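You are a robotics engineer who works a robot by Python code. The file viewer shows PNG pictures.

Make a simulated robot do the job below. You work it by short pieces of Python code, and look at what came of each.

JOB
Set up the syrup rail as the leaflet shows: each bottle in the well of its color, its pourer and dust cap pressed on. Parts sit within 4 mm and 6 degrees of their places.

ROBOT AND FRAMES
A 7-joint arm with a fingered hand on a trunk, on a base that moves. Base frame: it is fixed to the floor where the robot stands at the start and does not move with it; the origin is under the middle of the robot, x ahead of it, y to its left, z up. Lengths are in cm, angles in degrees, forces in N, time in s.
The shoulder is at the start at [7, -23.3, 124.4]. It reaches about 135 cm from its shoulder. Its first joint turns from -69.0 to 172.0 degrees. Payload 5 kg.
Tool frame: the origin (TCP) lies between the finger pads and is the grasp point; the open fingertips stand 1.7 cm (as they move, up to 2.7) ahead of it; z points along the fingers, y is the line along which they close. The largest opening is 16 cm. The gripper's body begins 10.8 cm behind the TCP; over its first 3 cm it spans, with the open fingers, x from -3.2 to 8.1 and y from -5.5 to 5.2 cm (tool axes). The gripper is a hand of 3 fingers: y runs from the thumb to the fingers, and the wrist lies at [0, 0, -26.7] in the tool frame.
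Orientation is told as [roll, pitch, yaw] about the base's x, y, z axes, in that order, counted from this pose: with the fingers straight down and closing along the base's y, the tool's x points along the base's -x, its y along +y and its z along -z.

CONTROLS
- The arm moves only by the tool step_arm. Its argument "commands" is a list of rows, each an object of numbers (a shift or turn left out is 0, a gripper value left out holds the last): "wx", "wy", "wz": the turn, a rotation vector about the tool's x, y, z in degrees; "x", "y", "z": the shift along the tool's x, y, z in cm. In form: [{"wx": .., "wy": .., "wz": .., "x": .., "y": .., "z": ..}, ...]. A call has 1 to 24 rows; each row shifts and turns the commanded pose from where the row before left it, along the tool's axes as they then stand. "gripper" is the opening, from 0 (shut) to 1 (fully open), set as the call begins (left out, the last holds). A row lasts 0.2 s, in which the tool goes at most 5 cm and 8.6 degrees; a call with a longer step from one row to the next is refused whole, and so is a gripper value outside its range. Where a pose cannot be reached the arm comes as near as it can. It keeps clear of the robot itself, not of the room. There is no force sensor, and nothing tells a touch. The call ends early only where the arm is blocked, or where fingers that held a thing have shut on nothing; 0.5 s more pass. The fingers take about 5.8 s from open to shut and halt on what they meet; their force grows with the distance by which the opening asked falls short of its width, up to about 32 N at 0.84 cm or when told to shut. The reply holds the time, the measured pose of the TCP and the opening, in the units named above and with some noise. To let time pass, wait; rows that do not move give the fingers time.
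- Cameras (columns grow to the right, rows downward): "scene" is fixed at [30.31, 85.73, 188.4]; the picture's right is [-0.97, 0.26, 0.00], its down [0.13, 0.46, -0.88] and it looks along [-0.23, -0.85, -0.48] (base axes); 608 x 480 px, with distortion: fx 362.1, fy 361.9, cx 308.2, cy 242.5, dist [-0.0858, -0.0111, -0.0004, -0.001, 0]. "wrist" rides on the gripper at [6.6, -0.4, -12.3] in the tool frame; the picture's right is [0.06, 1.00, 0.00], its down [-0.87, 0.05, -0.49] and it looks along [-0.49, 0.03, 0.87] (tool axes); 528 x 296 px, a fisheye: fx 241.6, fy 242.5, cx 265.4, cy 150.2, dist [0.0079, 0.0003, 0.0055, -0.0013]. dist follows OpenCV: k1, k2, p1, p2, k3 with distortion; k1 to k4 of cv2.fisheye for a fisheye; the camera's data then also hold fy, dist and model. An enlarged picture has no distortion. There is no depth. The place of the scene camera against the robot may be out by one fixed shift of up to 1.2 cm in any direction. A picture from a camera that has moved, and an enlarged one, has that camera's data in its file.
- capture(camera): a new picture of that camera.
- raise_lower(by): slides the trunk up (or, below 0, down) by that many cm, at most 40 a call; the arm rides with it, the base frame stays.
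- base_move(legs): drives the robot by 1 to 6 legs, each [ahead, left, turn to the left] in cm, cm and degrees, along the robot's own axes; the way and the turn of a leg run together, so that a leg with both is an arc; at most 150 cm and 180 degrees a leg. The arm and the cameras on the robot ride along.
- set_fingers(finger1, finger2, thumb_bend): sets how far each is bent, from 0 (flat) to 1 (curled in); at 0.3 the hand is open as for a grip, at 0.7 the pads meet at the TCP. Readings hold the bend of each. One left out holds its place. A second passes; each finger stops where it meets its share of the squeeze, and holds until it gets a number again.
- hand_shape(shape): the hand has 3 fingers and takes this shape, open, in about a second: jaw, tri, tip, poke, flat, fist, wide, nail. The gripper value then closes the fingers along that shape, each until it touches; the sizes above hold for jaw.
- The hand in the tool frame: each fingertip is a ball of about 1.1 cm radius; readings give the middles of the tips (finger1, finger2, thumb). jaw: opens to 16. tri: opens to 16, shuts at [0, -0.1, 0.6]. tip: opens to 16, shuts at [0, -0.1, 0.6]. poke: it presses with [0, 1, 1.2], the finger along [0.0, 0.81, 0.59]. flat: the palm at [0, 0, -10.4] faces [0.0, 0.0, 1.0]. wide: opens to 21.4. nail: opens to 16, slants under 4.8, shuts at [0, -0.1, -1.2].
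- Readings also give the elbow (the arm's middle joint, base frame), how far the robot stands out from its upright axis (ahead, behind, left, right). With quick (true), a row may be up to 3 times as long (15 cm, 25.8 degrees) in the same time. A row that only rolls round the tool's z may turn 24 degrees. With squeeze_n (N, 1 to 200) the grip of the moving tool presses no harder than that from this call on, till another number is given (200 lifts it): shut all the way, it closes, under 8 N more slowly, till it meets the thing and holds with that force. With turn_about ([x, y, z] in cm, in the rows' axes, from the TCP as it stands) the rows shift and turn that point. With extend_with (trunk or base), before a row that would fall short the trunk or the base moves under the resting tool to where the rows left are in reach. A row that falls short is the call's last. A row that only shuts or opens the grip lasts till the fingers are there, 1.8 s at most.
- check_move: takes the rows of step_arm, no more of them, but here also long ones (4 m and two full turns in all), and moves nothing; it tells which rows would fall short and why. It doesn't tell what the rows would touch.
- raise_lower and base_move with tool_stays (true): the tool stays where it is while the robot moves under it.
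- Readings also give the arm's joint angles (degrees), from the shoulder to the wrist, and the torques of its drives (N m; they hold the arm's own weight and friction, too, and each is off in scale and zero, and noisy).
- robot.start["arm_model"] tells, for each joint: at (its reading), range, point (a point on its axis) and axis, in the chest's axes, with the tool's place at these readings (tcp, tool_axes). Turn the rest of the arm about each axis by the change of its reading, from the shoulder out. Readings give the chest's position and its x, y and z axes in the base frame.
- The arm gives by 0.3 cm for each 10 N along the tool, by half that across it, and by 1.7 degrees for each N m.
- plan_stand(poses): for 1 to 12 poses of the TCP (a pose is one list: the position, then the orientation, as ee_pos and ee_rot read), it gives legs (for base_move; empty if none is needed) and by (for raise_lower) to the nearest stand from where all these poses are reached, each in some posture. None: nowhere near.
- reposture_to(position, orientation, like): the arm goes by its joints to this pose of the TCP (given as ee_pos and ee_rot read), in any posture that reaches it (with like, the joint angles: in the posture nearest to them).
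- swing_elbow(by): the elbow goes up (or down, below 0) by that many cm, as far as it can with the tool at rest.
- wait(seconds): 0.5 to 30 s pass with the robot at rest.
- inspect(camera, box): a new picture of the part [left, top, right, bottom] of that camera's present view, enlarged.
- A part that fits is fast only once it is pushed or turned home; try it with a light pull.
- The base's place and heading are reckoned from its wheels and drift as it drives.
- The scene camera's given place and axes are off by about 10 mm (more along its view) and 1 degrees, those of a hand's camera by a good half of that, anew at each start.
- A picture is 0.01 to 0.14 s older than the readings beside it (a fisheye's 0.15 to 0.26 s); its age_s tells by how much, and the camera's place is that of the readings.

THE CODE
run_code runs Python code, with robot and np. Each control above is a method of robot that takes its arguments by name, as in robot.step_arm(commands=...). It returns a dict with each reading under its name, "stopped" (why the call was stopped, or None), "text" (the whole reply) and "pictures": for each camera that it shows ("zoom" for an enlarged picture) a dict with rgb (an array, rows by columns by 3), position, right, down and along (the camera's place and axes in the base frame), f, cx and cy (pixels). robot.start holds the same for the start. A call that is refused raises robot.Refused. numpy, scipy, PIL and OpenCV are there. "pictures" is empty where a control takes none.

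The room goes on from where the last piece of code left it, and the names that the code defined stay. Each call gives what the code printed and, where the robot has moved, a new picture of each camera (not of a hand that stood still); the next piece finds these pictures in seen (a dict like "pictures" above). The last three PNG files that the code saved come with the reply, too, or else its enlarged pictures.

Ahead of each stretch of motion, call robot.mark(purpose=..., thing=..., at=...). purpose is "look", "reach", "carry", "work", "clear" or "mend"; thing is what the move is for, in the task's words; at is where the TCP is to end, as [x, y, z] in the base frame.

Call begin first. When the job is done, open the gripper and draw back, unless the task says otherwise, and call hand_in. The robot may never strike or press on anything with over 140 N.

Request:
begin()

```text
The code runs in /workdir/runs/start0.
time: 0.0
ee_pos: [69.37, -1.19, 119.9]
ee_rot: [0.1, 0.1, -0.1]
grip_width: 15.98
shape: jaw
bend: [0.3, 0.3, 0.3]
fingertips: [[1.5, 8.97, 0.71], [-1.41, 8.96, 0.74], [0.04, -9.23, 0.53]]
joint angles: [127.6, 21.1, -103.2, 102.6, -83.7, 34.1, 79.2]
joint torques: [47.45, -1.01, 18.07, -7.56, 0.85, -0.02, 0.37]
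elbow: [49.71, -39.97, 156.57]
trunk travel left (down, up): [-63.4, 30.6]
robot x, y, heading: [-0.04, 0.06, 0.1]
stands out: [75.3, 28.0, 28.0, 48.6]
chest position: [0.55, -0.36, 124.26]
chest axes: [[1.0, 0.0, -0.0044], [0.0, 1.0, 0.0026], [0.0044, -0.0026, 1.0]]
at 0 s; pictures: scene, wrist
```

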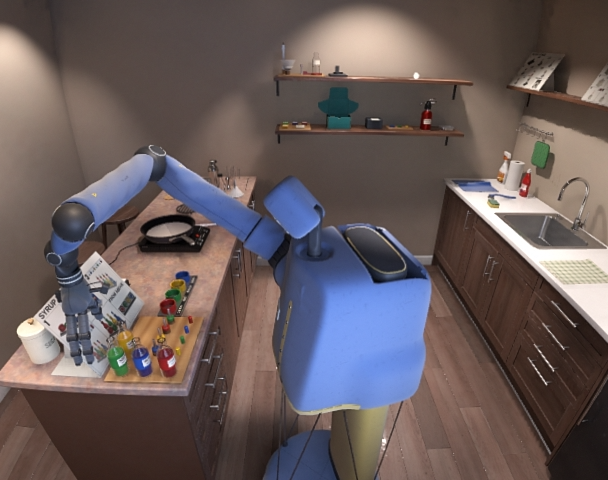

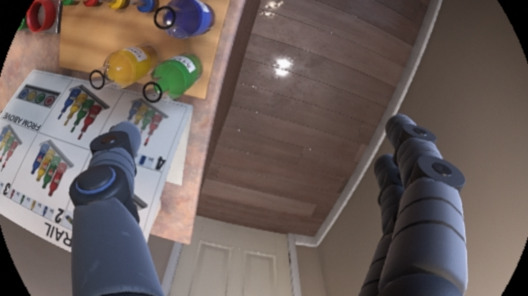

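```python
from PIL import Image
import cv2, json
print({k:v for k,v in robot.start.items() if k!='pictures'})
for k,p in robot.start['pictures'].items(): print(k,{a:b for a,b in p.items() if a!='rgb'})
r=robot.inspect(camera='scene',box=[10,240,210,400])
r=robot.inspect(camera='scene',box=[100,300,210,390])
r=robot.inspect(camera='wrist',box=[0,50,220,260])
print(r['text'])
print({a:b for a,b in r['pictures']['zoom'].items() if a!='rgb'})
```

```text
{'stopped': None, 'text': 'time: 0.0\nee_pos: [69.37, -1.19, 119.9]\nee_rot: [0.1, 0.1, -0.1]\ngrip_width: 15.98\nshape: jaw\nbend: [0.3, 0.3, 0.3]\nfingertips: [[1.5, 8.97, 0.71], [-1.41, 8.96, 0.74], [0.04, -9.23, 0.53]]\njoint angles: [127.6, 21.1, -103.2, 102.6, -83.7, 34.1, 79.2]\njoint torques: [47.45, -1.01, 18.07, -7.56, 0.85, -0.02, 0.37]\nelbow: [49.71, -39.97, 156.57]\ntrunk travel left (down, up): [-63.4, 30.6]\nrobot x, y, heading: [-0.04, 0.06, 0.1]\nstands out: [75.3, 28.0, 28.0, 48.6]\nchest position: [0.55, -0.36, 124.26]\nchest axes: [[1.0, 0.0, -0.0044], [0.0, 1.0, 0.0026], [0.0044, -0.0026, 1.0]]', 'time': 0.0, 'ee_pos': [69.37, -1.19, 119.9], 'ee_rot': [0.1, 0.1, -0.1], 'grip_width': 15.98, 'shape': 'jaw', 'bend': [0.3, 0.3, 0.3], 'fingertips': [[1.5, 8.97, 0.71], [-1.41, 8.96, 0.74], [0.04, -9.23, 0.53]], 'joint angles': [127.6, 21.1, -103.2, 102.6, -83.7, 34.1, 79.2], 'joint torques': [47.45, -1.01, 18.07, -7.56, 0.85, -0.02, 0.37], 'elbow': [49.71, -39.97, 156.57], 'trunk travel left (down, up)': [-63.4, 30.6], 'robot x, y, heading': [-0.04, 0.06, 0.1], 'stands out': [75.3, 28.0, 28.0, 48.6], 'chest position': [0.55, -0.36, 124.26], 'chest axes': [[1.0, 0.0, -0.0044], [0.0, 1.0, 0.0026], [0.0044, -0.0026, 1.0]], 'arm_model': {'at': [127.65, 21.11, -103.21, 102.56, -83.7, 34.07, 79.24], 'range': [[-66.0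, 170.0], [-23.0, 147.0], [-147.0, 147.0], [2.0, 144.0], [-84.0, 84.0], [-115.0, 115.0], [-172.0, 172.0]], 'point': [[6.45, -14.21, 0.12], [6.45, -23.0, 0.14], [18.85, -29.04, 9.81], [49.36, -39.72, 32.5], [62.89, 0.62, 30.71], [68.13, -0.4, 22.95], [68.18, -0.42, 17.45]], 'axis': [[0.0, -1.0, 0.0026], [0.6143, -0.002, -0.789], [0.7361, -0.3586, 0.574], [-0.5332, 0.2153, 0.8182], [0.8092, -0.1526, 0.5674], [0.187, 0.9824, -0.0026], [0.0081, -0.0041, -1.0]], 'slides': [False, False, False, False, False, False, False], 'tcp': [68.35, -0.51, -3.72], 'tool_axes': [[-1.0, 0.0004, -0.0081], [0.0004, 1.0, -0.0041], [0.0081, -0.0041, -1.0]]}}
scene {'position': array([ 30.31,  85.73, 188.4 ]), 'right': array([-0.9651,  0.2619,  0.    ]), 'down': array([ 0.1254,  0.4622, -0.8779]), 'along': array([-0.2299, -0.8472, -0.4789]), 'f': 362.1, 'cx': 308.2, 'cy': 242.5, 'fy': 361.9, 'dist': array([-0.0858, -0.0111, -0.0004, -0.001 ,  0.    ]), 'model': 'radial', 'age_s': 0.088}
wrist {'position': array([ 62.82,  -1.59, 132.15]), 'right': array([-0.0616,  0.9981,  0.0015]), 'down': array([0.8701, 0.053 , 0.49  ]), 'along': array([ 0.489 ,  0.0314, -0.8717]), 'f': 241.6, 'cx': 265.4, 'cy': 150.2, 'fy': 242.5, 'dist': array([ 0.0079,  0.0003,  0.0055, -0.0013]), 'model': 'fisheye', 'age_s': 0.181}
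0.51 times; it has an f, cx and cy of its own
{'position': array([ 62.82,  -1.59, 132.15]), 'right': array([-0.0616,  0.9981,  0.0015]), 'down': array([0.8701, 0.053 , 0.49  ]), 'along': array([ 0.489 ,  0.0314, -0.8717]), 'f': 123.1, 'cx': 263.8, 'cy': 263.8, 'age_s': 0.181}
at 0 s; pictures: 002_zoom.png, 003_zoom.png, 004_zoom.png
```

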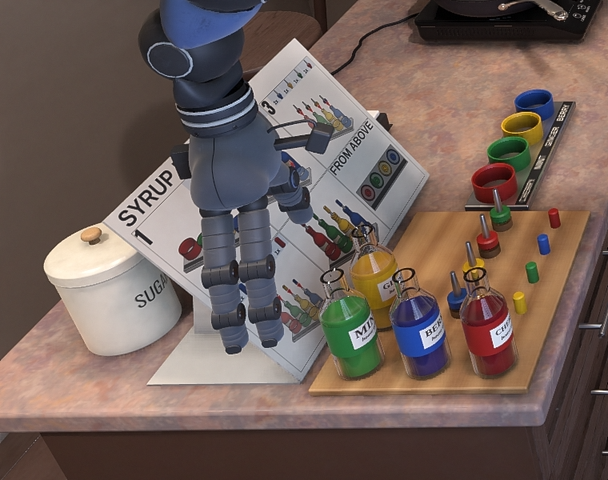

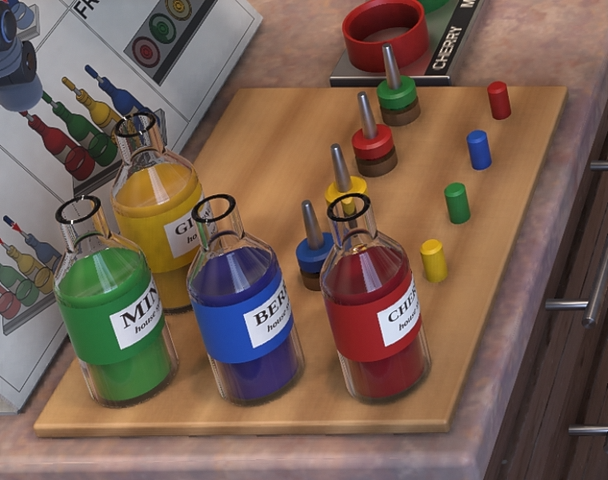

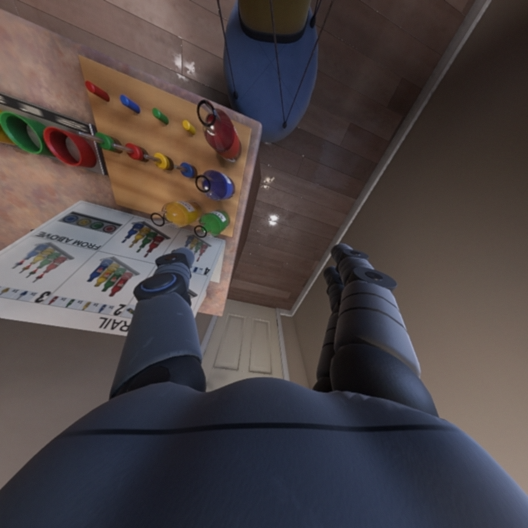

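```python
def zoom(cam,box,name=None):
    r=robot.inspect(camera=cam,box=list(box))
    p=r['pictures']['zoom']
    print(r['text'],{a:b for a,b in p.items() if a!='rgb'})
    if name: Image.fromarray(p['rgb']).save(name)
    return p
a=zoom('wrist',[0,70,120,190])
b=zoom('wrist',[80,70,200,190])
c=zoom('scene',[70,245,150,325])
```

```text
0.90 times; it has an f, cx and cy of its own {'position': array([ 62.82,  -1.59, 132.15]), 'right': array([-0.0616,  0.9981,  0.0015]), 'down': array([0.8701, 0.053 , 0.49  ]), 'along': array([ 0.489 ,  0.0314, -0.8717]), 'f': 217.3, 'cx': 465.9, 'cy': 465.9, 'age_s': 0.181}
3.01 times; it has an f, cx and cy of its own {'position': array([ 62.82,  -1.59, 132.15]), 'right': array([-0.0616,  0.9981,  0.0015]), 'down': array([0.8701, 0.053 , 0.49  ]), 'along': array([ 0.489 ,  0.0314, -0.8717]), 'f': 727.6, 'cx': 730.2, 'cy': 345.9, 'age_s': 0.181}
5.71 times; it has an f, cx and cy of its own {'position': array([ 30.31,  85.73, 188.4 ]), 'right': array([-0.9651,  0.2619,  0.    ]), 'down': array([ 0.1254,  0.4622, -0.8779]), 'along': array([-0.2299, -0.8472, -0.4789]), 'f': 2066.6, 'cx': 1476.0, 'cy': -15.1, 'age_s': 0.088}
at 0 s; pictures: 005_zoom.png, 006_zoom.png, 007_zoom.png
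```

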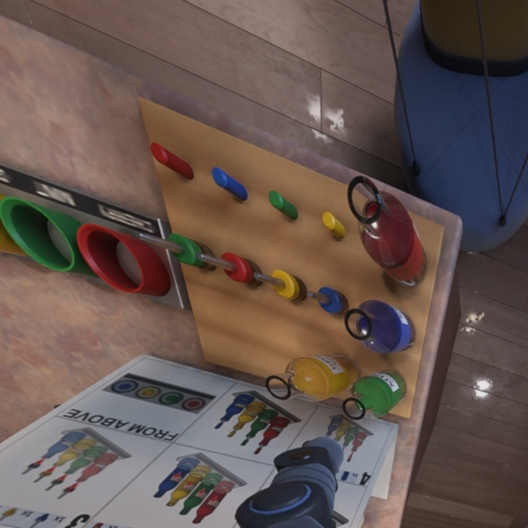

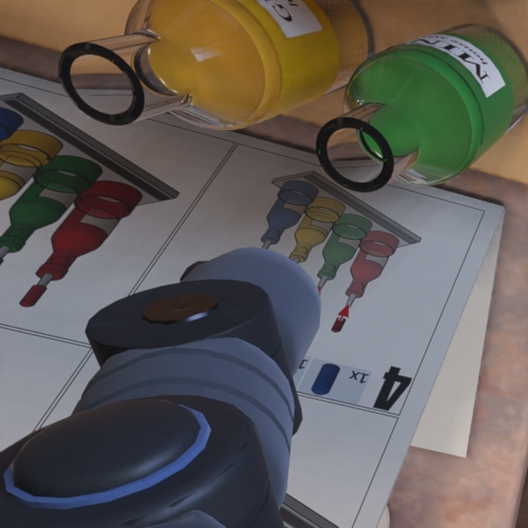

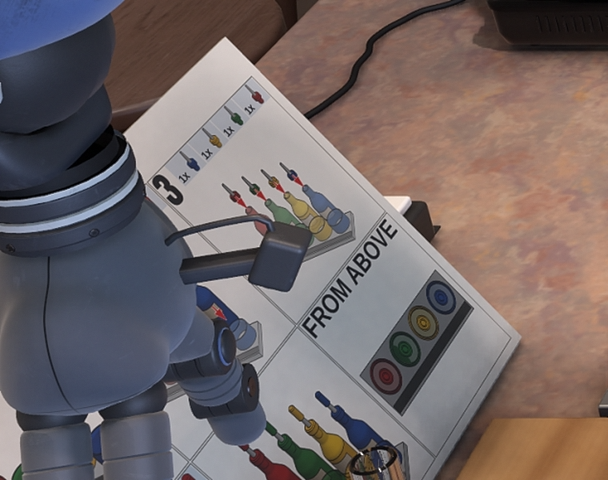

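```python
def zrot(cam,box,name):
    p=zoom(cam,box); Image.fromarray(p['rgb'][::-1,::-1]).save(name); return p
zrot('wrist',[45,80,110,145],'a.png')
zrot('wrist',[15,135,95,215],'b.png')
zrot('wrist',[0,75,65,140],'c.png')
```

```text
3.78 times; it has an f, cx and cy of its own {'position': array([ 62.82,  -1.59, 132.15]), 'right': array([-0.0616,  0.9981,  0.0015]), 'down': array([0.8701, 0.053 , 0.49  ]), 'along': array([ 0.489 ,  0.0314, -0.8717]), 'f': 912.6, 'cx': 1208.9, 'cy': 467.1, 'age_s': 0.181}
2.54 times; it has an f, cx and cy of its own {'position': array([ 62.82,  -1.59, 132.15]), 'right': array([-0.0616,  0.9981,  0.0015]), 'down': array([0.8701, 0.053 , 0.49  ]), 'along': array([ 0.489 ,  0.0314, -0.8717]), 'f': 614.0, 'cx': 1048.0, 'cy': 159.2, 'age_s': 0.181}
1.05 times; it has an f, cx and cy of its own {'position': array([ 62.82,  -1.59, 132.15]), 'right': array([-0.0616,  0.9981,  0.0015]), 'down': array([0.8701, 0.053 , 0.49  ]), 'along': array([ 0.489 ,  0.0314, -0.8717]), 'f': 252.6, 'cx': 541.6, 'cy': 541.6, 'age_s': 0.181}
at 0 s; pictures: a.png, b.png, c.png
```

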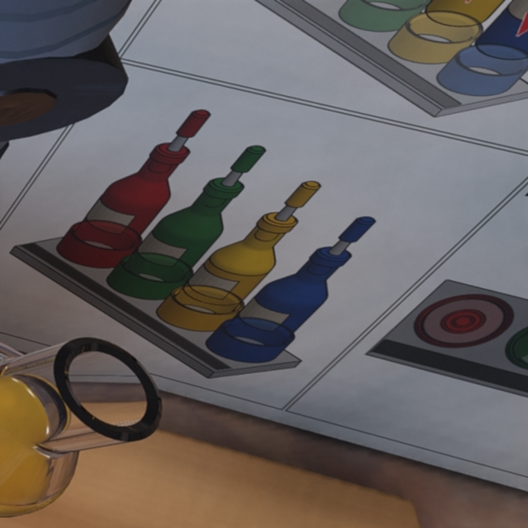

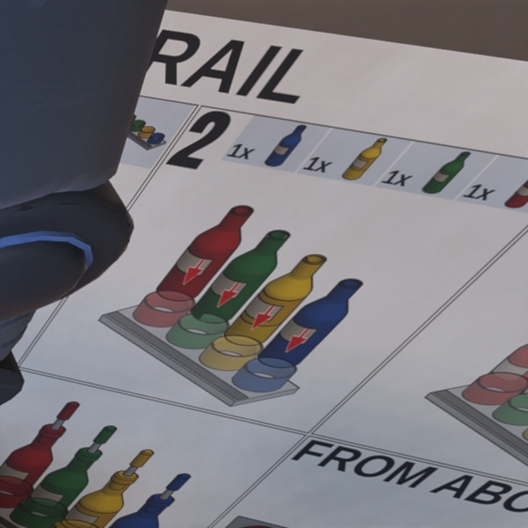

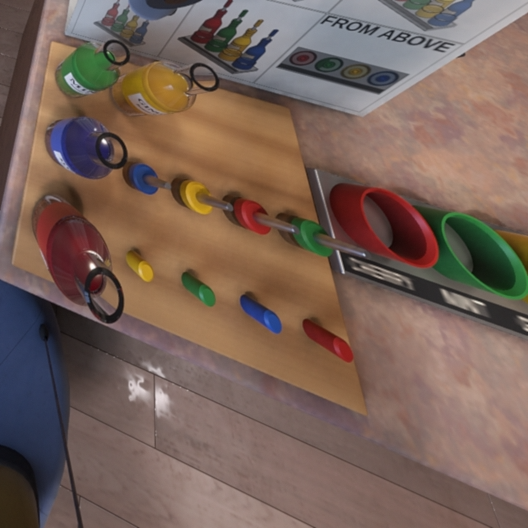

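```python
S={}
S['bot']=zoom('scene',[103,322,183,385],'a.png')
S['small']=zoom('scene',[135,305,211,365],'b.png')
S['rail']=zoom('scene',[140,262,216,322],'c.png')
```

```text
6.90 times; it has an f, cx and cy of its own {'position': array([ 30.31,  85.73, 188.4 ]), 'right': array([-0.9651,  0.2619,  0.    ]), 'down': array([ 0.1254,  0.4622, -0.8779]), 'along': array([-0.2299, -0.8472, -0.4789]), 'f': 2498.1, 'cx': 1484.1, 'cy': -555.0, 'age_s': 0.088}
7.53 times; it has an f, cx and cy of its own {'position': array([ 30.31,  85.73, 188.4 ]), 'right': array([-0.9651,  0.2619,  0.    ]), 'down': array([ 0.1254,  0.4622, -0.8779]), 'along': array([-0.2299, -0.8472, -0.4789]), 'f': 2725.4, 'cx': 1345.5, 'cy': -474.3, 'age_s': 0.088}
7.64 times; it has an f, cx and cy of its own {'position': array([ 30.31,  85.73, 188.4 ]), 'right': array([-0.9651,  0.2619,  0.    ]), 'down': array([ 0.1254,  0.4622, -0.8779]), 'along': array([-0.2299, -0.8472, -0.4789]), 'f': 2766.9, 'cx': 1316.0, 'cy': -146.4, 'age_s': 0.088}
at 0 s; pictures: a.png, b.png, c.png
```

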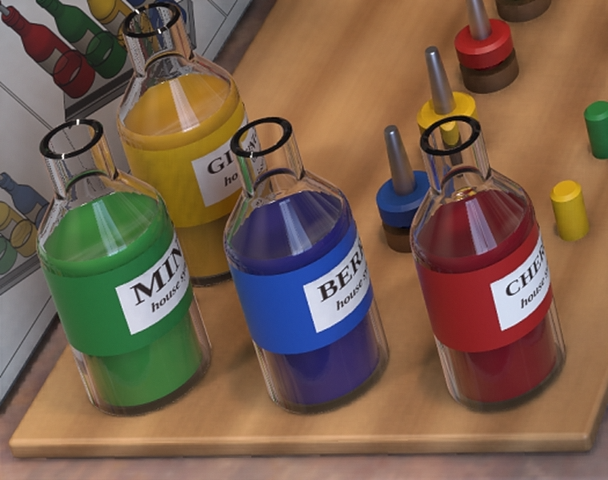

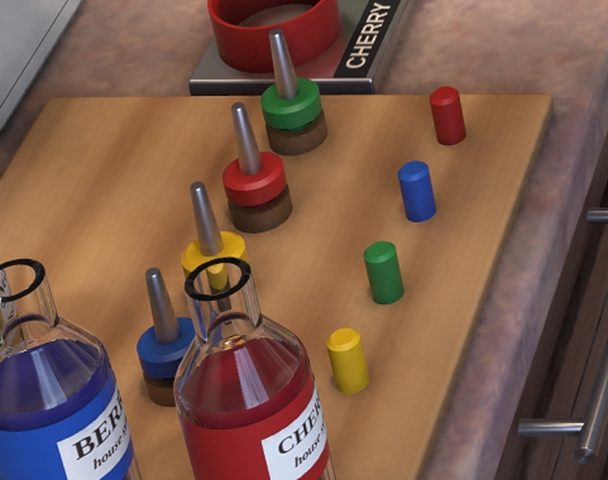

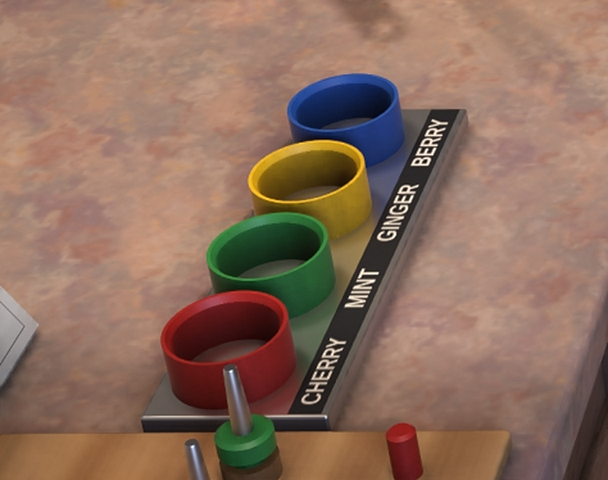

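```python
W={}
W['a']=zoom('wrist',[140,0,220,60],'a.png')
W['b']=zoom('wrist',[80,35,160,100],'b.png')
W['c']=zoom('wrist',[135,45,215,110],'c.png')
```

```text
4.69 times; it has an f, cx and cy of its own {'position': array([ 62.82,  -1.59, 132.15]), 'right': array([-0.0616,  0.9981,  0.0015]), 'down': array([0.8701, 0.053 , 0.49  ]), 'along': array([ 0.489 ,  0.0314, -0.8717]), 'f': 1132.9, 'cx': 753.3, 'cy': 937.0, 'age_s': 0.181}
3.72 times; it has an f, cx and cy of its own {'position': array([ 62.82,  -1.59, 132.15]), 'right': array([-0.0616,  0.9981,  0.0015]), 'down': array([0.8701, 0.053 , 0.49  ]), 'along': array([ 0.489 ,  0.0314, -0.8717]), 'f': 898.5, 'cx': 952.3, 'cy': 659.2, 'age_s': 0.181}
5.09 times; it has an f, cx and cy of its own {'position': array([ 62.82,  -1.59, 132.15]), 'right': array([-0.0616,  0.9981,  0.0015]), 'down': array([0.8701, 0.053 , 0.49  ]), 'along': array([ 0.489 ,  0.0314, -0.8717]), 'f': 1229.6, 'cx': 790.2, 'cy': 685.8, 'age_s': 0.181}
at 0 s; pictures: a.png, b.png, c.png
```

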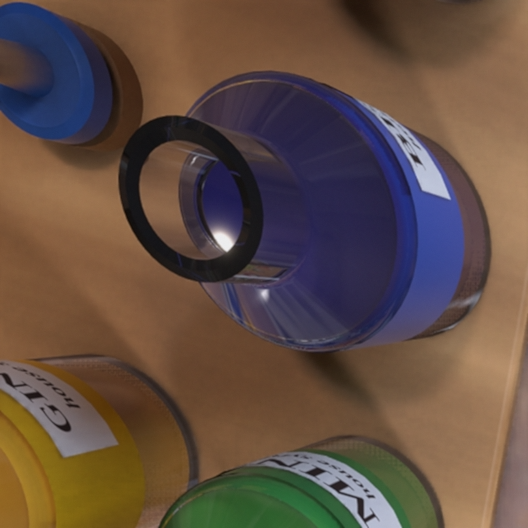

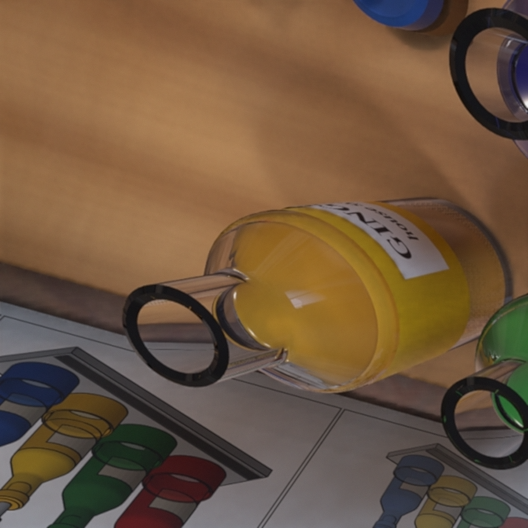

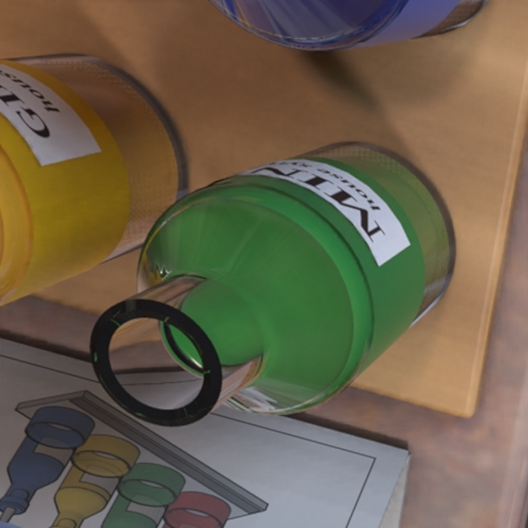

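```python
W['d']=zoom('wrist',[80,0,150,25],'a.png')
W['e']=zoom('wrist',[20,0,90,40],'b.png')
W['f']=zoom('wrist',[0,75,65,140],'c.png')
```

```text
3.80 times; it has an f, cx and cy of its own {'position': array([ 62.82,  -1.59, 132.15]), 'right': array([-0.0616,  0.9981,  0.0015]), 'down': array([0.8701, 0.053 , 0.49  ]), 'along': array([ 0.489 ,  0.0314, -0.8717]), 'f': 917.6, 'cx': 1052.9, 'cy': 972.5, 'age_s': 0.181}
1.42 times; it has an f, cx and cy of its own {'position': array([ 62.82,  -1.59, 132.15]), 'right': array([-0.0616,  0.9981,  0.0015]), 'down': array([0.8701, 0.053 , 0.49  ]), 'along': array([ 0.489 ,  0.0314, -0.8717]), 'f': 342.7, 'cx': 734.9, 'cy': 734.9, 'age_s': 0.181}
1.05 times; it has an f, cx and cy of its own {'position': array([ 62.82,  -1.59, 132.15]), 'right': array([-0.0616,  0.9981,  0.0015]), 'down': array([0.8701, 0.053 , 0.49  ]), 'along': array([ 0.489 ,  0.0314, -0.8717]), 'f': 252.6, 'cx': 541.6, 'cy': 541.6, 'age_s': 0.181}
at 0 s; pictures: a.png, b.png, c.png
```

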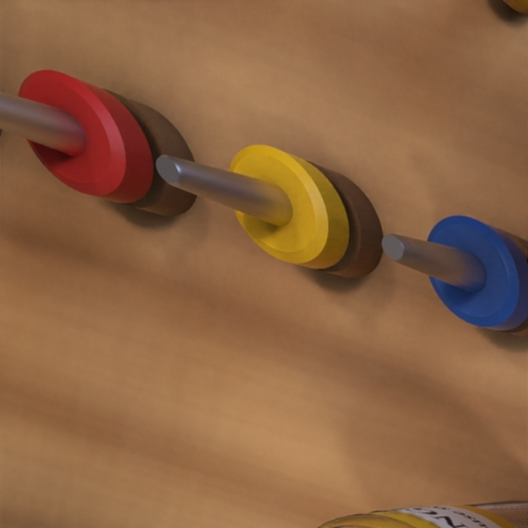

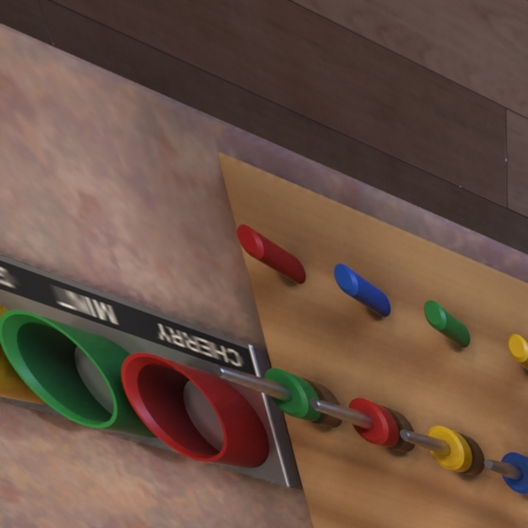

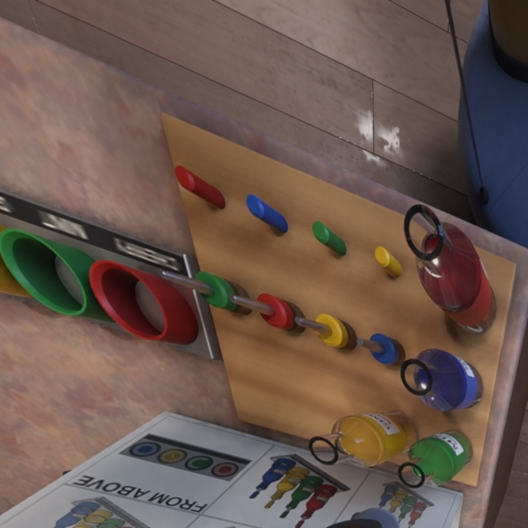

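```python
from scipy.spatial.transform import Rotation as Rot
from scipy.optimize import least_squares
np.set_printoptions(precision=2,suppress=True,linewidth=150)
def axes(p): return np.array([p['right'],p['down'],p['along']],float)
def ray(p,uv):
    u,v=uv
    if p.get('model')=='fisheye':
        K=np.array([[p['f'],0,p['cx']],[0,p['fy'],p['cy']],[0,0,1]])
        x,y=cv2.fisheye.undistortPoints(np.array([[[u,v]]],float),K,np.array(p['dist']))[0,0]
    elif p.get('model')=='radial':
        K=np.array([[p['f'],0,p['cx']],[0,p['fy'],p['cy']],[0,0,1]])
        x,y=cv2.undistortPoints(np.array([[[u,v]]],float),K,np.array(p['dist']))[0,0]
    else: x,y=(u-p['cx'])/p['f'],(v-p['cy'])/p['f']
    d=np.array([x,y,1])@axes(p); return np.array(p['position'],float),d/np.linalg.norm(d)
def proj(p,X):
    X=np.atleast_2d(np.array(X,float)); c=(X-p['position'])@axes(p).T
    if p.get('model')=='fisheye':
        r=np.hypot(c[:,0],c[:,1]); th=np.arctan2(r,c[:,2]); k=p['dist']
        td=th*(1+k[0]*th**2+k[1]*th**4+k[2]*th**6+k[3]*th**8)
        return np.c_[p['cx']+p['f']*td*c[:,0]/r,p['cy']+p['fy']*td*c[:,1]/r]
    if p.get('model')=='radial':
        K=np.array([[p['f'],0,p['cx']],[0,p['fy'],p['cy']],[0,0,1]])
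        return cv2.projectPoints(c,np.zeros(3),np.zeros(3),K,np.array(p['dist']))[0][:,0]
    return np.c_[p['cx']+p['f']*c[:,0]/c[:,2],p['cy']+p['f']*c[:,1]/c[:,2]]
def tri(*obs):
    A=np.zeros((3,3));b=np.zeros(3);rs=[ray(p,uv) for p,uv in obs]
    for o,d in rs:
        M=np.eye(3)-np.outer(d,d);A+=M;b+=M@o
    X=np.linalg.solve(A,b)
    return X,np.array([np.linalg.norm(np.cross(X-o,d)) for o,d in rs])
def onz(p,uv,z):
    o,d=ray(p,uv); return o+d*(z-o[2])/d[2]
pairs={
'mouth green':((S['bot'],(72,139)),(W['c'],(156,362))),
'mouth yellow':((S['bot'],(153,20)),(W['b'],(176,335))),
'mouth blue':((S['bot'],(261,137)),(W['a'],(191,198))),
'mouth red':((S['bot'],(450,136)),(W['f'],(424,232))),
'tip blue':((S['small'],(152,271)),(W['d'],(393,247))),
'tip yellow':((S['small'],(197,186)),(W['d'],(167,169))),
'tip red':((S['small'],(238,106)),(W['e'],(316,404))),
'tip green':((S['small'],(276,33)),(W['e'],(222,372))),
'cap red':((S['small'],(444,95)),(W['e'],(250,240))),
'cap blue':((S['small'],(413,170)),(W['e'],(346,278))),
'cap green':((S['small'],(380,252)),(W['e'],(434,313))),
'cap yellow':((S['small'],(343,339)),(W['f'],(382,256))),
'well red':((S['rail'],(226,328)),(W['e'],(176,407))),
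'well green':((S['rail'],(268,245)),(W['e'],(58,369))),
'board c1':((S['small'],(551,95)),(W['e'],(219,152))),
'board c2':((S['bot'],(590,437)),(W['f'],(515,264))),
'board c3':((S['bot'],(10,443)),(W['c'],(471,416))),
'board c4':((S['small'],(50,98)),(W['f'],(239,421))),
}
for k,o in pairs.items(): print(k,*tri(*o))
```

```text
mouth green [ 71.15 -15.58 103.93] [0.11 0.11]
mouth yellow [ 69.48 -25.26 102.71] [0.3 0.3]
mouth blue [ 62.1  -12.8  104.73] [0.45 0.45]
mouth red [ 53.43 -10.16 105.41] [0.66 0.66]
tip blue [ 58.94 -21.69  96.52] [0.63 0.63]
tip yellow [ 57.51 -27.62  96.48] [0.77 0.77]
tip red [ 56.08 -33.09  96.83] [0.84 0.84]
tip green [ 54.69 -38.54  97.08] [0.91 0.91]
cap red [ 46.7  -36.25  93.13] [1.02 1.02]
cap blue [ 48.06 -30.63  92.97] [0.94 0.94]
cap green [ 49.42 -25.03  92.73] [0.91 0.91]
cap yellow [ 50.86 -19.19  92.7 ] [0.79 0.79]
well red [ 56.2  -47.3   93.55] [1.05 1.05]
well green [ 54.44 -53.77  94.26] [1.12 1.12]
board c1 [ 41.56 -38.48  90.27] [1.1 1.1]
board c2 [49.54 -5.2  89.64] [0.68 0.68]
board c3 [ 76.8  -12.1   89.06] [0.16 0.16]
board c4 [ 69.3  -49.88  86.34] [0.77 0.77]
at 0 s; pictures: none, as the robot has not moved
```

```python
R0=np.diag([-1.,1,-1])
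def Rof(rpy): return Rot.from_euler('xyz',rpy,degrees=True).as_matrix()@R0
def rpyof(R): return Rot.from_matrix(R@R0).as_euler('xyz',degrees=True)
cmd={'p':np.array(robot.start['ee_pos'],float),'R':Rof(robot.start['ee_rot'])}
def mkrows(poses,p=None,R=None):
    p=cmd['p'] if p is None else p; R=cmd['R'] if R is None else R
    rows=[]
    for q,Q in poses:
        d=R.T@(np.array(q,float)-p); w=Rot.from_matrix(R.T@Q).as_rotvec(degrees=True)
        rows.append(dict(x=float(d[0]),y=float(d[1]),z=float(d[2]),wx=float(w[0]),wy=float(w[1]),wz=float(w[2])))
        p,R=np.array(q,float),Q
    return rows
for yaw in (-104,-75,-60,-14,76):
    Q=Rof([0,0,yaw])
    ps=[[62,-13,112],[62,-13,104],[62,-13,120],[50,-70,120],[50,-70,104],[50,-70,118],[56,-33,118],[56,-33,93],[51,-19,93],[47,-36,93]]
    try:
        r=robot.check_move(commands=mkrows([(q,Q) for q in ps])); print(yaw,r['text'])
    except robot.Refused as e: print(yaw,e)
print(r.keys())
```

```text
-104 would fall short: row 1, 2, 3, 4, 5, 6, 7, 8, 9, 10 (row 1: joint 5, 7 at its end (1 is at the shoulder); short by 2.2 cm and 14.0 degrees; the last pose is in reach with the trunk moved by 15.0 cm; with extend_with the robot looks for a place from which the rows are in reach)
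fingertips at the last pose, as now bent (base frame): [[56.1, -36.6, 92.5], [55.4, -39.5, 92.5], [38.1, -33.7, 92.6]]
-75 would fall short: row 4, 5, 6, 7 (row 4: joint 3, 5 at its end (1 is at the shoulder); short by 25.5 cm and 0.0 degrees; another posture of the arm reaches the last pose; with extend_with the robot looks for a place from which the rows are in reach)
fingertips at the last pose, as now bent (base frame): [[55.3, -32.1, 92.5], [56.1, -35.0, 92.5], [38.1, -38.3, 92.7]]
-60 would fall short: row 4, 5, 6, 7 (row 4: joint 3, 5 at its end (1 is at the shoulder); short by 25.6 cm and 0.0 degrees; another posture of the arm reaches the last pose; with extend_with the robot looks for a place from which the rows are in reach)
fingertips at the last pose, as now bent (base frame): [[54.1, -30.1, 92.5], [55.6, -32.7, 92.5], [39.1, -40.5, 92.7]]
-14 would fall short: row 4, 5, 6, 7 (row 4: joint 3, 5 at its end (1 is at the shoulder); short by 25.7 cm and 0.0 degrees; another posture of the arm reaches the last pose; with extend_with the robot looks for a place from which the rows are in reach)
fingertips at the last pose, as now bent (base frame): [[47.7, -26.8, 92.5], [50.6, -27.5, 92.5], [44.8, -44.8, 92.7]]
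76 would fall short: row 4, 5, 6, 7 (row 4: joint 3, 5 at its end (1 is at the shoulder); short by 25.6 cm and 0.0 degrees; another posture of the arm reaches the last pose; with extend_with the robot looks for a place from which the rows are in reach)
fingertips at the last pose, as now bent (base frame): [[37.9, -35.2, 92.4], [38.6, -32.3, 92.4], [55.9, -38.1, 92.7]]
dict_keys(['stopped', 'text', 'would fall short', 'fingertips at the last pose, as now bent (base frame)', 'pictures'])
at 0 s; pictures: scene, wrist
```

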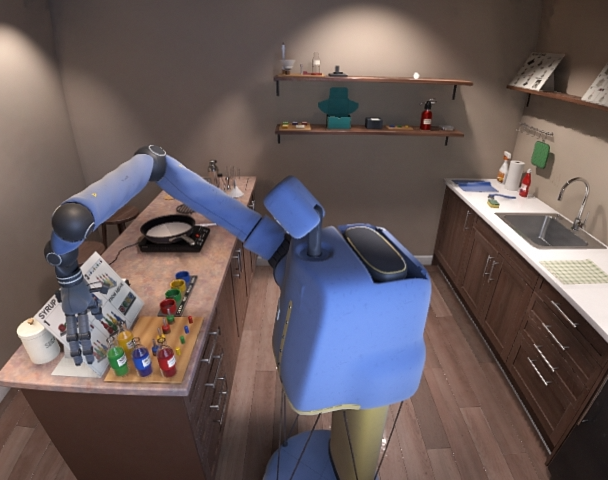

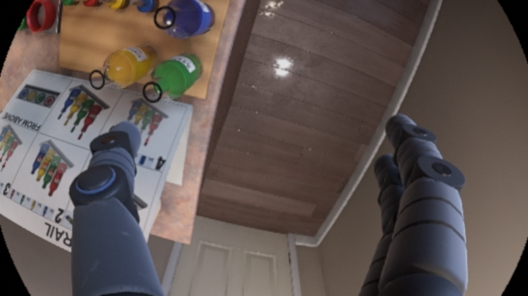

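```python
AM=robot.start['arm_model']
q0=np.array(AM['at']); rng=np.array(AM['range'])
def fk(q,chest_p,chest_A,full=False):
    R=np.eye(3);t=np.zeros(3);pts=[]
    for i in range(7):
        a=np.array(AM['axis'][i]);a=a/np.linalg.norm(a);p=np.array(AM['point'][i])
        pts.append(R@p+t)
        Ri=Rot.from_rotvec(a*np.radians(q[i]-q0[i])).as_matrix()
        t=R@(p-Ri@p)+t;R=R@Ri
    A=np.array(chest_A).T
    P=A@(R@np.array(AM['tcp'])+t)+chest_p; Q=A@R@np.array(AM['tool_axes']).T
    if full: return P,Q,[A@p+chest_p for p in pts]
    return P,Q
cp=np.array(robot.start['chest position']);cA=robot.start['chest axes']
print(fk(q0,cp,cA))
def ik(P,Q,qi,cp,cA=cA,w=0.02):
    mid=rng.mean(1);half=(rng[:,1]-rng[:,0])/2
    def f(q):
        p,R=fk(q,cp,cA)
        return np.r_[(p-P),Rot.from_matrix(R@Q.T).as_rotvec(degrees=True),w*10*((q-mid)/half)**4]
    s=least_squares(f,np.clip(qi,rng[:,0]+.1,rng[:,1]-.1),bounds=(rng[:,0],rng[:,1]),max_nfev=150)
    return s.x,np.abs(s.fun[:6]).max()
ps=[[71,-16,104],[62,-13,120],[53,-10,120],[50,-70,123],[50,-70,104],[56,-33,93],[47,-36,93]]
for up in (0,20,28):
  for yaw in (-104,-14,76):
    print('up',up,'yaw',yaw); q=q0.copy(); q[6]-=yaw*.8
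    for P in ps:
        q,e=ik(np.array(P),Rof([0,0,yaw]),q,cp+[0,0,up]); print('  ',P,q.round(0),round(e,2))
for yaw in (-104,-14,76):
    print(robot.plan_stand(poses=[P+[0,0,yaw] for P in ps])['text'])
```

```text
(array([ 68.88,  -0.86, 120.24]), array([[-1.,  0.,  0.],
       [ 0.,  1., -0.],
       [-0., -0., -1.]]))
up 0 yaw -104
   [71, -16, 104] [ 114.   37. -105.  107.  -84.   19.  172.] 1.47
   [62, -13, 120] [ 135.   34. -111.  110.  -84.   38.  172.] 3.39
   [53, -10, 120] [ 140.   35. -111.  115.  -84.   44.  172.] 6.75
   [50, -70, 123] [ 156.   64. -147.  103.  -84.   24.  133.] 15.64
   [50, -70, 104] [ 146.   76. -147.  104.  -84.   11.  127.] 10.64
   [56, -33, 93] [ 108.   61. -106.  131.  -84.    7.  172.] 0.5
   [47, -36, 93] [ 116.   71. -113.  141.  -84.    7.  172.] 1.32
up 0 yaw -14
   [71, -16, 104] [ 127.   32. -124.  112.  -67.   25.   90.] 0.0
   [62, -13, 120] [ 144.   31. -121.  118.  -68.   40.   96.] 0.0
   [53, -10, 120] [ 145.   32. -114.  128.  -67.   41.  108.] 0.0
   [50, -70, 123] [ 156.   64. -147.  103.  -84.   24.   43.] 15.64
   [50, -70, 104] [ 146.   76. -147.  104.  -84.   11.   37.] 10.64
   [56, -33, 93] [ 124.   57. -127.  132.  -73.    8.   84.] 0.0
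   [47, -36, 93] [ 129.   66. -129.  142.  -76.    7.   86.] 0.0
up 0 yaw 76
   [71, -16, 104] [ 128.   32. -124.  112.  -67.   25.   -0.] 0.0
   [62, -13, 120] [ 144.   31. -121.  118.  -68.   40.    6.] 0.0
   [53, -10, 120] [ 145.   32. -114.  128.  -67.   41.   18.] 0.0
   [50, -70, 123] [ 156.   64. -147.  103.  -84.   24.  -47.] 15.64
   [50, -70, 104] [ 146.   76. -147.  104.  -84.   11.  -53.] 10.64
   [56, -33, 93] [ 124.   57. -127.  132.  -73.    8.   -6.] 0.0
   [47, -36, 93] [ 129.   66. -129.  142.  -76.    7.   -4.] 0.0
up 20 yaw -104
   [71, -16, 104] [ 90.  38. -96. 107. -84.  -1. 172.] 0.86
   [62, -13, 120] [ 110.   40. -102.  114.  -84.   17.  172.] 5.66
   [53, -10, 120] [ 109.   44. -100.  121.  -84.   19.  172.] 9.49
   [50, -70, 123] [ 146.   76. -147.  104.  -84.   11.  127.] 10.23
   [50, -70, 104] [-12. 113. -18. 113. -54.  10. 129.] 0.0
   [56, -33, 93] [-65. 135.  31. 125. -47.  -7. 172.] 0.0
   [47, -36, 93] [-60. 131.  21. 134. -43. -14. 171.] 0.0
up 20 yaw -14
   [71, -16, 104] [ 107.   33. -121.  110.  -66.    7.   89.] 0.0
   [62, -13, 120] [ 125.   33. -120.  124.  -66.   19.  101.] 0.0
   [53, -10, 120] [ 126.   31. -117.  135.  -64.   17.  114.] 0.0
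   [50, -70, 123] [ 146.   76. -147.  104.  -84.   11.   37.] 10.23
   [50, -70, 104] [-13. 115. -18. 113. -51.  11.  39.] 0.0
   [56, -33, 93] [-63. 137.  27. 126. -43.  -7.  83.] 0.0
   [47, -36, 93] [-60. 132.  19. 134. -41. -14.  81.] 0.0
up 20 yaw 76
   [71, -16, 104] [ 107.   33. -121.  110.  -65.    7.   -1.] 0.0
   [62, -13, 120] [ 125.   33. -120.  124.  -66.   19.   11.] 0.0
   [53, -10, 120] [ 126.   31. -117.  135.  -64.   17.   24.] 0.0
   [50, -70, 123] [ 146.   76. -147.  104.  -84.   11.  -53.] 10.24
   [50, -70, 104] [-13. 115. -18. 113. -51.  11. -51.] 0.0
   [56, -33, 93] [-63. 137.  27. 126. -43.  -7.  -7.] 0.0
   [47, -36, 93] [-60. 132.  19. 134. -41. -14.  -9.] 0.0
up 28 yaw -104
   [71, -16, 104] [ 84.  37. -97. 105. -81.  -7. 172.] 0.01
   [62, -13, 120] [ 98.  41. -97. 114. -84.   7. 172.] 5.34
   [53, -10, 120] [ 95.  45. -94. 122. -84.   7. 172.] 8.76
   [50, -70, 123] [ 143.   82. -147.  106.  -84.    5.  125.] 6.71
   [50, -70, 104] [-22. 107. -11. 110. -53.   4. 127.] 0.0
   [56, -33, 93] [-66. 147.  14. 121. -25.  -8. 172.] 1.15
   [47, -36, 93] [-66. 147.   6. 129. -20. -17. 172.] 0.24
up 28 yaw -14
   [71, -16, 104] [  99.   33. -119.  107.  -65.    0.   86.] 0.0
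   [62, -13, 120] [ 117.   33. -120.  124.  -65.   10.  101.] 0.0
   [53, -10, 120] [ 118.   30. -118.  135.  -64.    8.  114.] 0.0
   [50, -70, 123] [ 143.   82. -147.  106.  -84.    5.   35.] 6.71
   [50, -70, 104] [-24. 109. -12. 110. -50.   5.  38.] 0.0
   [56, -33, 93] [-66. 147.  15. 122. -27.  -8.  83.] 1.43
   [47, -36, 93] [-66. 147.   6. 129. -20. -17.  82.] 0.24
up 28 yaw 76
   [71, -16, 104] [  99.   33. -119.  107.  -65.    0.   -4.] 0.0
   [62, -13, 120] [ 117.   33. -121.  124.  -65.   10.   11.] 0.0
   [53, -10, 120] [ 118.   30. -118.  135.  -64.    8.   24.] 0.0
   [50, -70, 123] [ 143.   82. -147.  106.  -84.    5.  -55.] 6.71
   [50, -70, 104] [-24. 109. -12. 110. -50.   5. -52.] 0.0
   [56, -33, 93] [-66. 147.  15. 122. -27.  -8.  -7.] 1.43
   [47, -36, 93] [-66. 147.   6. 129. -20. -17.  -8.] 0.24
legs: []
by: 10.0
legs: []
by: 0.0
legs: []
by: 0.0
at 0 s; pictures: scene, wrist
```

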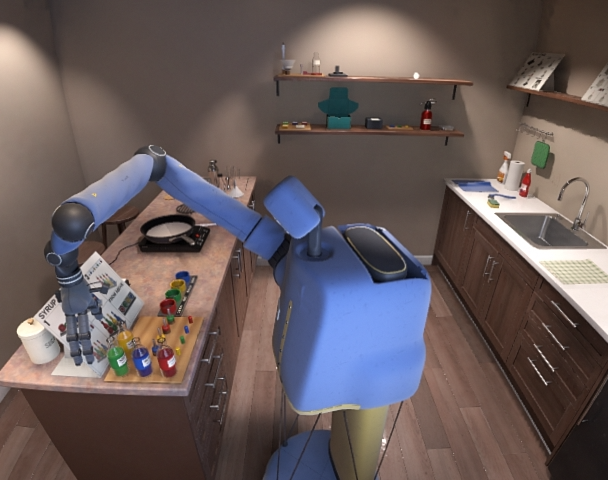

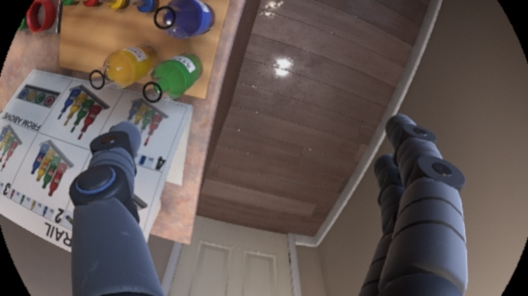

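```python
import time
AX=[np.array(a)/np.linalg.norm(a) for a in AM['axis']];PT=[np.array(p) for p in AM['point']]
KK=[np.array([[0,-a[2],a[1]],[a[2],0,-a[0]],[-a[1],a[0],0]]) for a in AX]
TA=np.array(AM['tool_axes']).T;TC=np.array(AM['tcp'])
def fkJ(q):
    R=np.eye(3);t=np.zeros(3);pts=[];ax=[]
    for i in range(7):
        pts.append(R@PT[i]+t);ax.append(R@AX[i]);th=np.radians(q[i]-q0[i])
        Ri=np.eye(3)+np.sin(th)*KK[i]+(1-np.cos(th))*KK[i]@KK[i]
        t=R@(PT[i]-Ri@PT[i])+t;R=R@Ri
    P=R@TC+t;ax=np.array(ax);pts=np.array(pts)
    return P,R@TA,np.r_[np.cross(ax,P-pts).T,ax.T],pts
mid=rng.mean(1);half=(rng[:,1]-rng[:,0])/2
def ik2(P,Q,q,n=25):
    q=q.copy()
    for _ in range(n):
        p,R,J,_p=fkJ(q);e=np.r_[(P-p)/50,cv2.Rodrigues(Q@R.T)[0][:,0]];J=J.copy();J[:3]/=50
        Ji=J.T@np.linalg.inv(J@J.T+1e-4*np.eye(6))
        dq=Ji@e+(np.eye(7)-Ji@J)@(-0.3*((q-mid)/half)**5*(100/half))*(_<n-4)
        q+=np.degrees(dq/max(1,np.abs(dq).max()/0.3))
    return q,np.abs(e).max()
def stand(x,y,h,up,yaw,verbose=False):
    A=Rot.from_euler('z',h,degrees=True).as_matrix();c=np.array([x,y,124.3+up]);q=q0.copy();m=[]
    for P in ps:
        q,e=ik2(A.T@(np.array(P)-c),A.T@Rof([0,0,yaw]),q);m.append((half-np.abs(q-mid)).min()-1000*e)
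        if verbose: print(P,q.round(0),round(e,4))
    return min(m)
res=[]
for x,y in ((0,0),(-10,0),(-20,0),(-15,-20),(-25,-20),(-20,-40)):
  for h in (-14,-30,-45):
    for up in (0,12):
        res.append((round(stand(x,y,h,up,-104),1),round(stand(x,y,h,up,-14),1),x,y,h,up))
for r in sorted(res,reverse=True): print(r)
```

```text
(np.float64(1.6), np.float64(1.2), -20, 0, -30, 12)
(np.float64(-0.7), np.float64(-1.5), -20, 0, -30, 0)
(np.float64(-0.9), np.float64(-0.2), -25, -20, -14, 0)
(np.float64(-2.4), np.float64(4.8), -10, 0, -30, 0)
(np.float64(-2.5), np.float64(-3.1), -20, 0, -14, 0)
(np.float64(-2.7), np.float64(6.4), -20, 0, -14, 12)
(np.float64(-4.1), np.float64(1.0), -25, -20, -14, 12)
(np.float64(-4.9), np.float64(-5.4), -10, 0, -45, 12)
(np.float64(-5.1), np.float64(-5.6), -10, 0, -45, 0)
(np.float64(-5.5), np.float64(5.0), 0, 0, -45, 0)
(np.float64(-6.3), np.float64(12.2), -10, 0, -30, 12)
(np.float64(-8.5), np.float64(-8.7), -15, -20, -30, 0)
(np.float64(-8.7), np.float64(-8.3), -15, -20, -30, 12)
(np.float64(-9.1), np.float64(-2.7), -10, 0, -14, 0)
(np.float64(-9.4), np.float64(4.2), 0, 0, -45, 12)
(np.float64(-12.5), np.float64(8.2), -15, -20, -14, 0)
(np.float64(-12.6), np.float64(5.9), 0, 0, -30, 0)
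(np.float64(-13.2), np.float64(4.8), -10, 0, -14, 12)
(np.float64(-15.9), np.float64(-14.8), -20, -40, -14, 12)
(np.float64(-16.5), np.float64(11.2), -15, -20, -14, 12)
(np.float64(-16.7), np.float64(10.8), 0, 0, -30, 12)
(np.float64(-16.8), np.float64(-14.0), -20, -40, -14, 0)
(np.float64(-19.7), np.float64(-5.6), 0, 0, -14, 0)
(np.float64(-20.3), np.float64(-19.3), -20, 0, -45, 0)
(np.float64(-20.8), np.float64(-19.3), -25, -20, -30, 0)
(np.float64(-21.4), np.float64(-20.8), -20, 0, -45, 12)
(np.float64(-21.8), np.float64(-20.8), -25, -20, -30, 12)
(np.float64(-24.2), np.float64(-0.2), 0, 0, -14, 12)
(np.float64(-27.0), np.float64(-26.0), -15, -20, -45, 0)
(np.float64(-29.0), np.float64(-28.5), -15, -20, -45, 12)
(np.float64(-37.0), np.float64(-32.7), -20, -40, -30, 12)
(np.float64(-38.3), np.float64(-31.2), -20, -40, -30, 0)
(np.float64(-139.7), np.float64(-135.2), -25, -20, -45, 12)
(np.float64(-143.0), np.float64(-137.8), -25, -20, -45, 0)
(np.float64(-183.4), np.float64(-199.2), -20, -40, -45, 12)
(np.float64(-226.1), np.float64(-259.0), -20, -40, -45, 0)
at 0 s; pictures: none, as the robot has not moved
```

```python
for s in ((-10,0,-30,12),(-15,-10,-25,20),(-5,0,-40,20),(-10,0,-30,26)):
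    print(s); print(stand(*s,-90,True))
```

```text
(-10, 0, -30, 12)
[71, -16, 104] [ 108.   -9. -115.   73.  -68.   25.  143.] 0.0
[62, -13, 120] [ 124.   -4. -111.   89.  -66.   34.  154.] 0.0
[53, -10, 120] [ 125.   -1. -107.  103.  -65.   31.  165.] 0.0
[50, -70, 123] [ 129.   30. -134.   83.  -72.   36.  106.] 0.0
[50, -70, 104] [ 112.   35. -126.   85.  -69.   20.  108.] 0.0
[56, -33, 93] [ 102.   13. -116.   97.  -65.    9.  143.] 0.0
[47, -36, 93] [ 103.   22. -117.  110.  -65.    4.  146.] 0.0
7.135897600498765
(-15, -10, -25, 20)
[71, -16, 104] [  99.  -15. -115.   60.  -70.   21.  141.] 0.0
[62, -13, 120] [ 116.  -10. -112.   81.  -68.   29.  156.] 0.0
[53, -10, 120] [ 117.   -7. -107.   95.  -67.   25.  168.] 0.0
[50, -70, 123] [ 123.   32. -129.   90.  -70.   27.  118.] 0.0
[50, -70, 104] [ 105.   35. -121.   89.  -67.   13.  118.] 0.0
[56, -33, 93] [  93.    9. -114.   89.  -66.    3.  146.] 0.0
[47, -36, 93] [  94.   16. -115.  103.  -65.   -1.  151.] 0.0
4.176997437112192
(-5, 0, -40, 20)
[71, -16, 104] [ 101.  -17. -112.   73.  -69.   17.  141.] 0.0
[62, -13, 120] [ 118.  -11. -107.   92.  -66.   27.  155.] 0.0
[53, -10, 120] [ 119.   -8. -103.  106.  -64.   23.  166.] 0.0
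[50, -70, 123] [ 121.   24. -128.   85.  -68.   30.  108.] 0.0
[50, -70, 104] [ 104.   26. -122.   84.  -66.   15.  107.] 0.0
[56, -33, 93] [  94.    5. -115.   95.  -65.    2.  139.] 0.0
[47, -36, 93] [  95.   13. -116.  107.  -64.   -2.  142.] 0.0
5.92183122748051
(-10, 0, -30, 26)
[71, -16, 104] [  95.   -9. -114.   68.  -69.   14.  139.] 0.0
[62, -13, 120] [ 112.   -4. -112.   90.  -66.   22.  155.] 0.0
[53, -10, 120] [ 113.   -2. -109.  104.  -65.   18.  166.] 0.0
[50, -70, 123] [ 117.   34. -128.   85.  -70.   24.  108.] 0.0
[50, -70, 104] [  98.   35. -119.   81.  -67.   11.  106.] 0.0
[56, -33, 93] [  88.   13. -114.   90.  -65.   -2.  137.] 0.0
[47, -36, 93] [  88.   21. -115.  102.  -65.   -7.  140.] 0.0
6.409155882652641
at 0 s; pictures: none, as the robot has not moved
```

```python
def brief(r):
    print('t',r['time'],'pos',r['ee_pos'],'rot',r['ee_rot'],'grip',r['grip_width'],'stopped',r['stopped'])
    print('  q',r['joint angles'],'tau',r['joint torques'],'tips',r['fingertips'],'chest',r['chest position'])
robot.mark(purpose='reach',thing='syrup bottles and rail',at=[50,-33,120])
r=robot.base_move(legs=[[-10,0,-30]]); brief(r); print(r['pictures'].keys())
r=robot.raise_lower(by=14,tool_stays=True); print(r['text'])
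```

```text
t 1.9 pos [50.16, -33.05, 119.76] rot [0.0, 0.3, -30.1] grip 15.99 stopped None
  q [127.5, 21.0, -103.3, 102.3, -83.7, 34.1, 79.1] tau [47.9, 0.48, 20.85, -8.77, 0.51, -0.11, 0.36] tips [[1.51, 9.0, 0.53], [-1.49, 8.99, 0.61], [0.04, -9.23, 0.53]] chest [-9.27, 2.03, 124.26]
dict_keys([])
time: 4.5
ee_pos: [50.07, -33.01, 119.72]
ee_rot: [0.0, 0.2, -30.1]
grip_width: 15.99
shape: jaw
bend: [0.3, 0.3, 0.3]
fingertips: [[1.51, 9.0, 0.53], [-1.49, 8.99, 0.61], [0.04, -9.23, 0.53]]
joint angles: [118.5, 22.0, -106.2, 108.4, -76.9, 23.2, 85.3]
joint torques: [49.81, -0.6, 21.37, -6.48, 0.72, -0.23, 0.39]
elbow: [17.37, -60.19, 162.97]
trunk travel left (down, up): [-77.4, 16.6]
robot x, y, heading: [-9.36, 2.18, -30.1]
stands out: [74.8, 28.0, 28.0, 49.8]
chest position: [-9.21, 1.87, 138.14]
chest axes: [[0.8663, -0.4994, -0.0047], [0.4995, 0.8663, 0.0026], [0.0028, -0.0046, 1.0]]
at 5 s; pictures: scene, wrist
```

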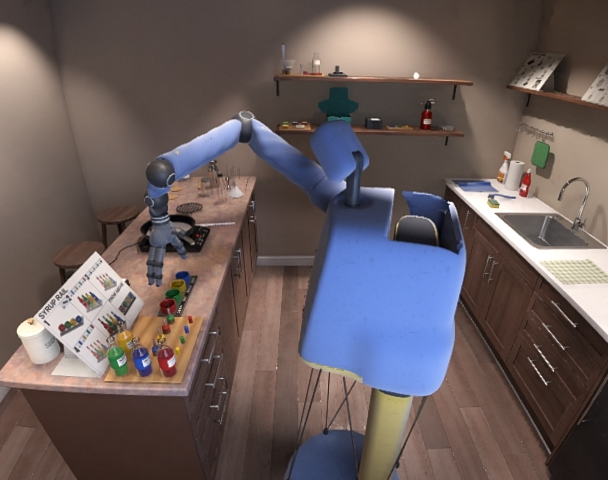

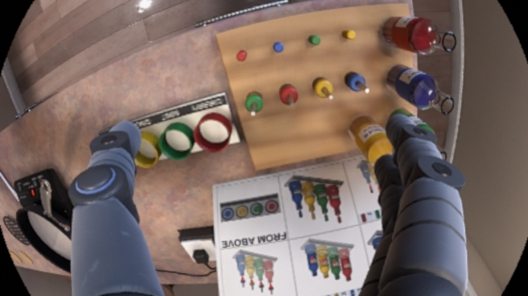

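```python
last=r
cmd={'p':np.array([50.1,-33.03,119.74]),'R':Rof([0,0.25,-30.1])}
def zoom(cam,box,name=None):
    r=robot.inspect(camera=cam,box=[float(b) for b in box]); p=r['pictures']['zoom']
    if name: Image.fromarray(p['rgb']).save(name)
    return p
zoom('scene',[35,245,150,375],'a.png')
zoom('scene',[40,285,110,345],'b.png')
zrot('wrist',[210,150,390,296],'c.png');
```

```text
at 5 s; pictures: a.png, b.png, c.png
```

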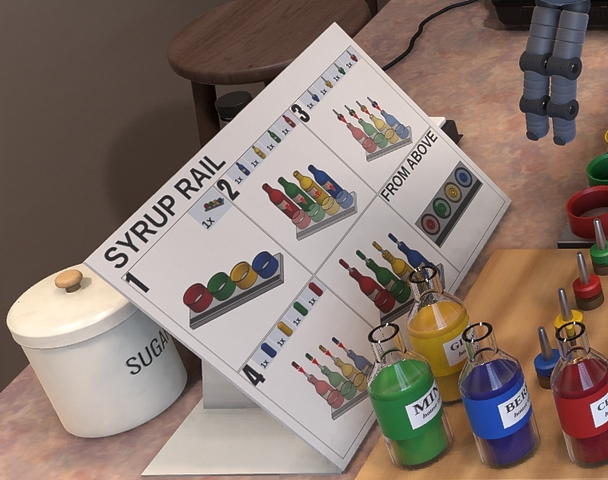

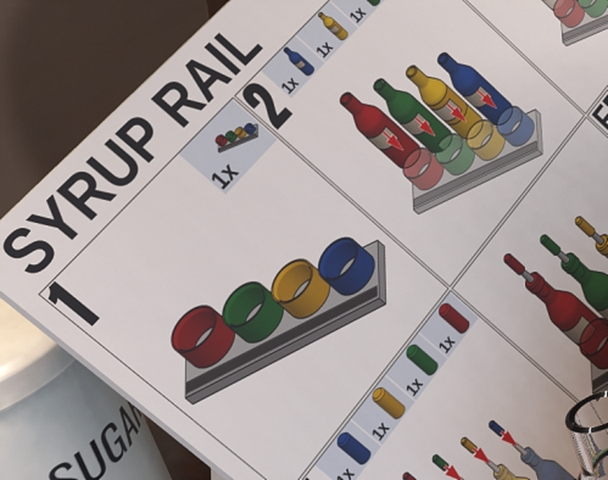

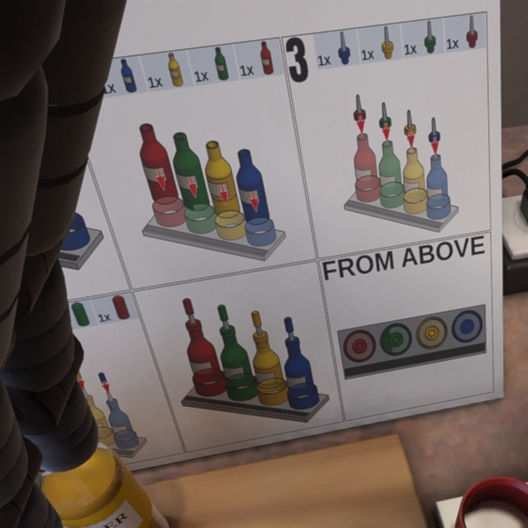

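```python
V1={}
V1['wells']=zoom('wrist',[130,85,245,185],'a.png')
V1['s1']=zoom('wrist',[215,25,310,120],'b.png')
V1['s2']=zoom('wrist',[295,20,380,105],'c.png')
print({a:b for a,b in V1['s1'].items() if a!='rgb'});print({a:b for a,b in V1['s2'].items() if a!='rgb'})
```

```text
{'position': array([ 43.94, -30.11, 131.98]), 'right': array([0.44, 0.9 , 0.  ]), 'down': array([ 0.78, -0.39,  0.49]), 'along': array([ 0.44, -0.21, -0.87]), 'f': 1173.0, 'cx': 280.0, 'cy': 674.8, 'age_s': 0.159}
{'position': array([ 43.94, -30.11, 131.98]), 'right': array([0.44, 0.9 , 0.  ]), 'down': array([ 0.78, -0.39,  0.49]), 'along': array([ 0.44, -0.21, -0.87]), 'f': 1151.3, 'cx': -137.7, 'cy': 746.0, 'age_s': 0.159}
at 5 s; pictures: a.png, b.png, c.png
```

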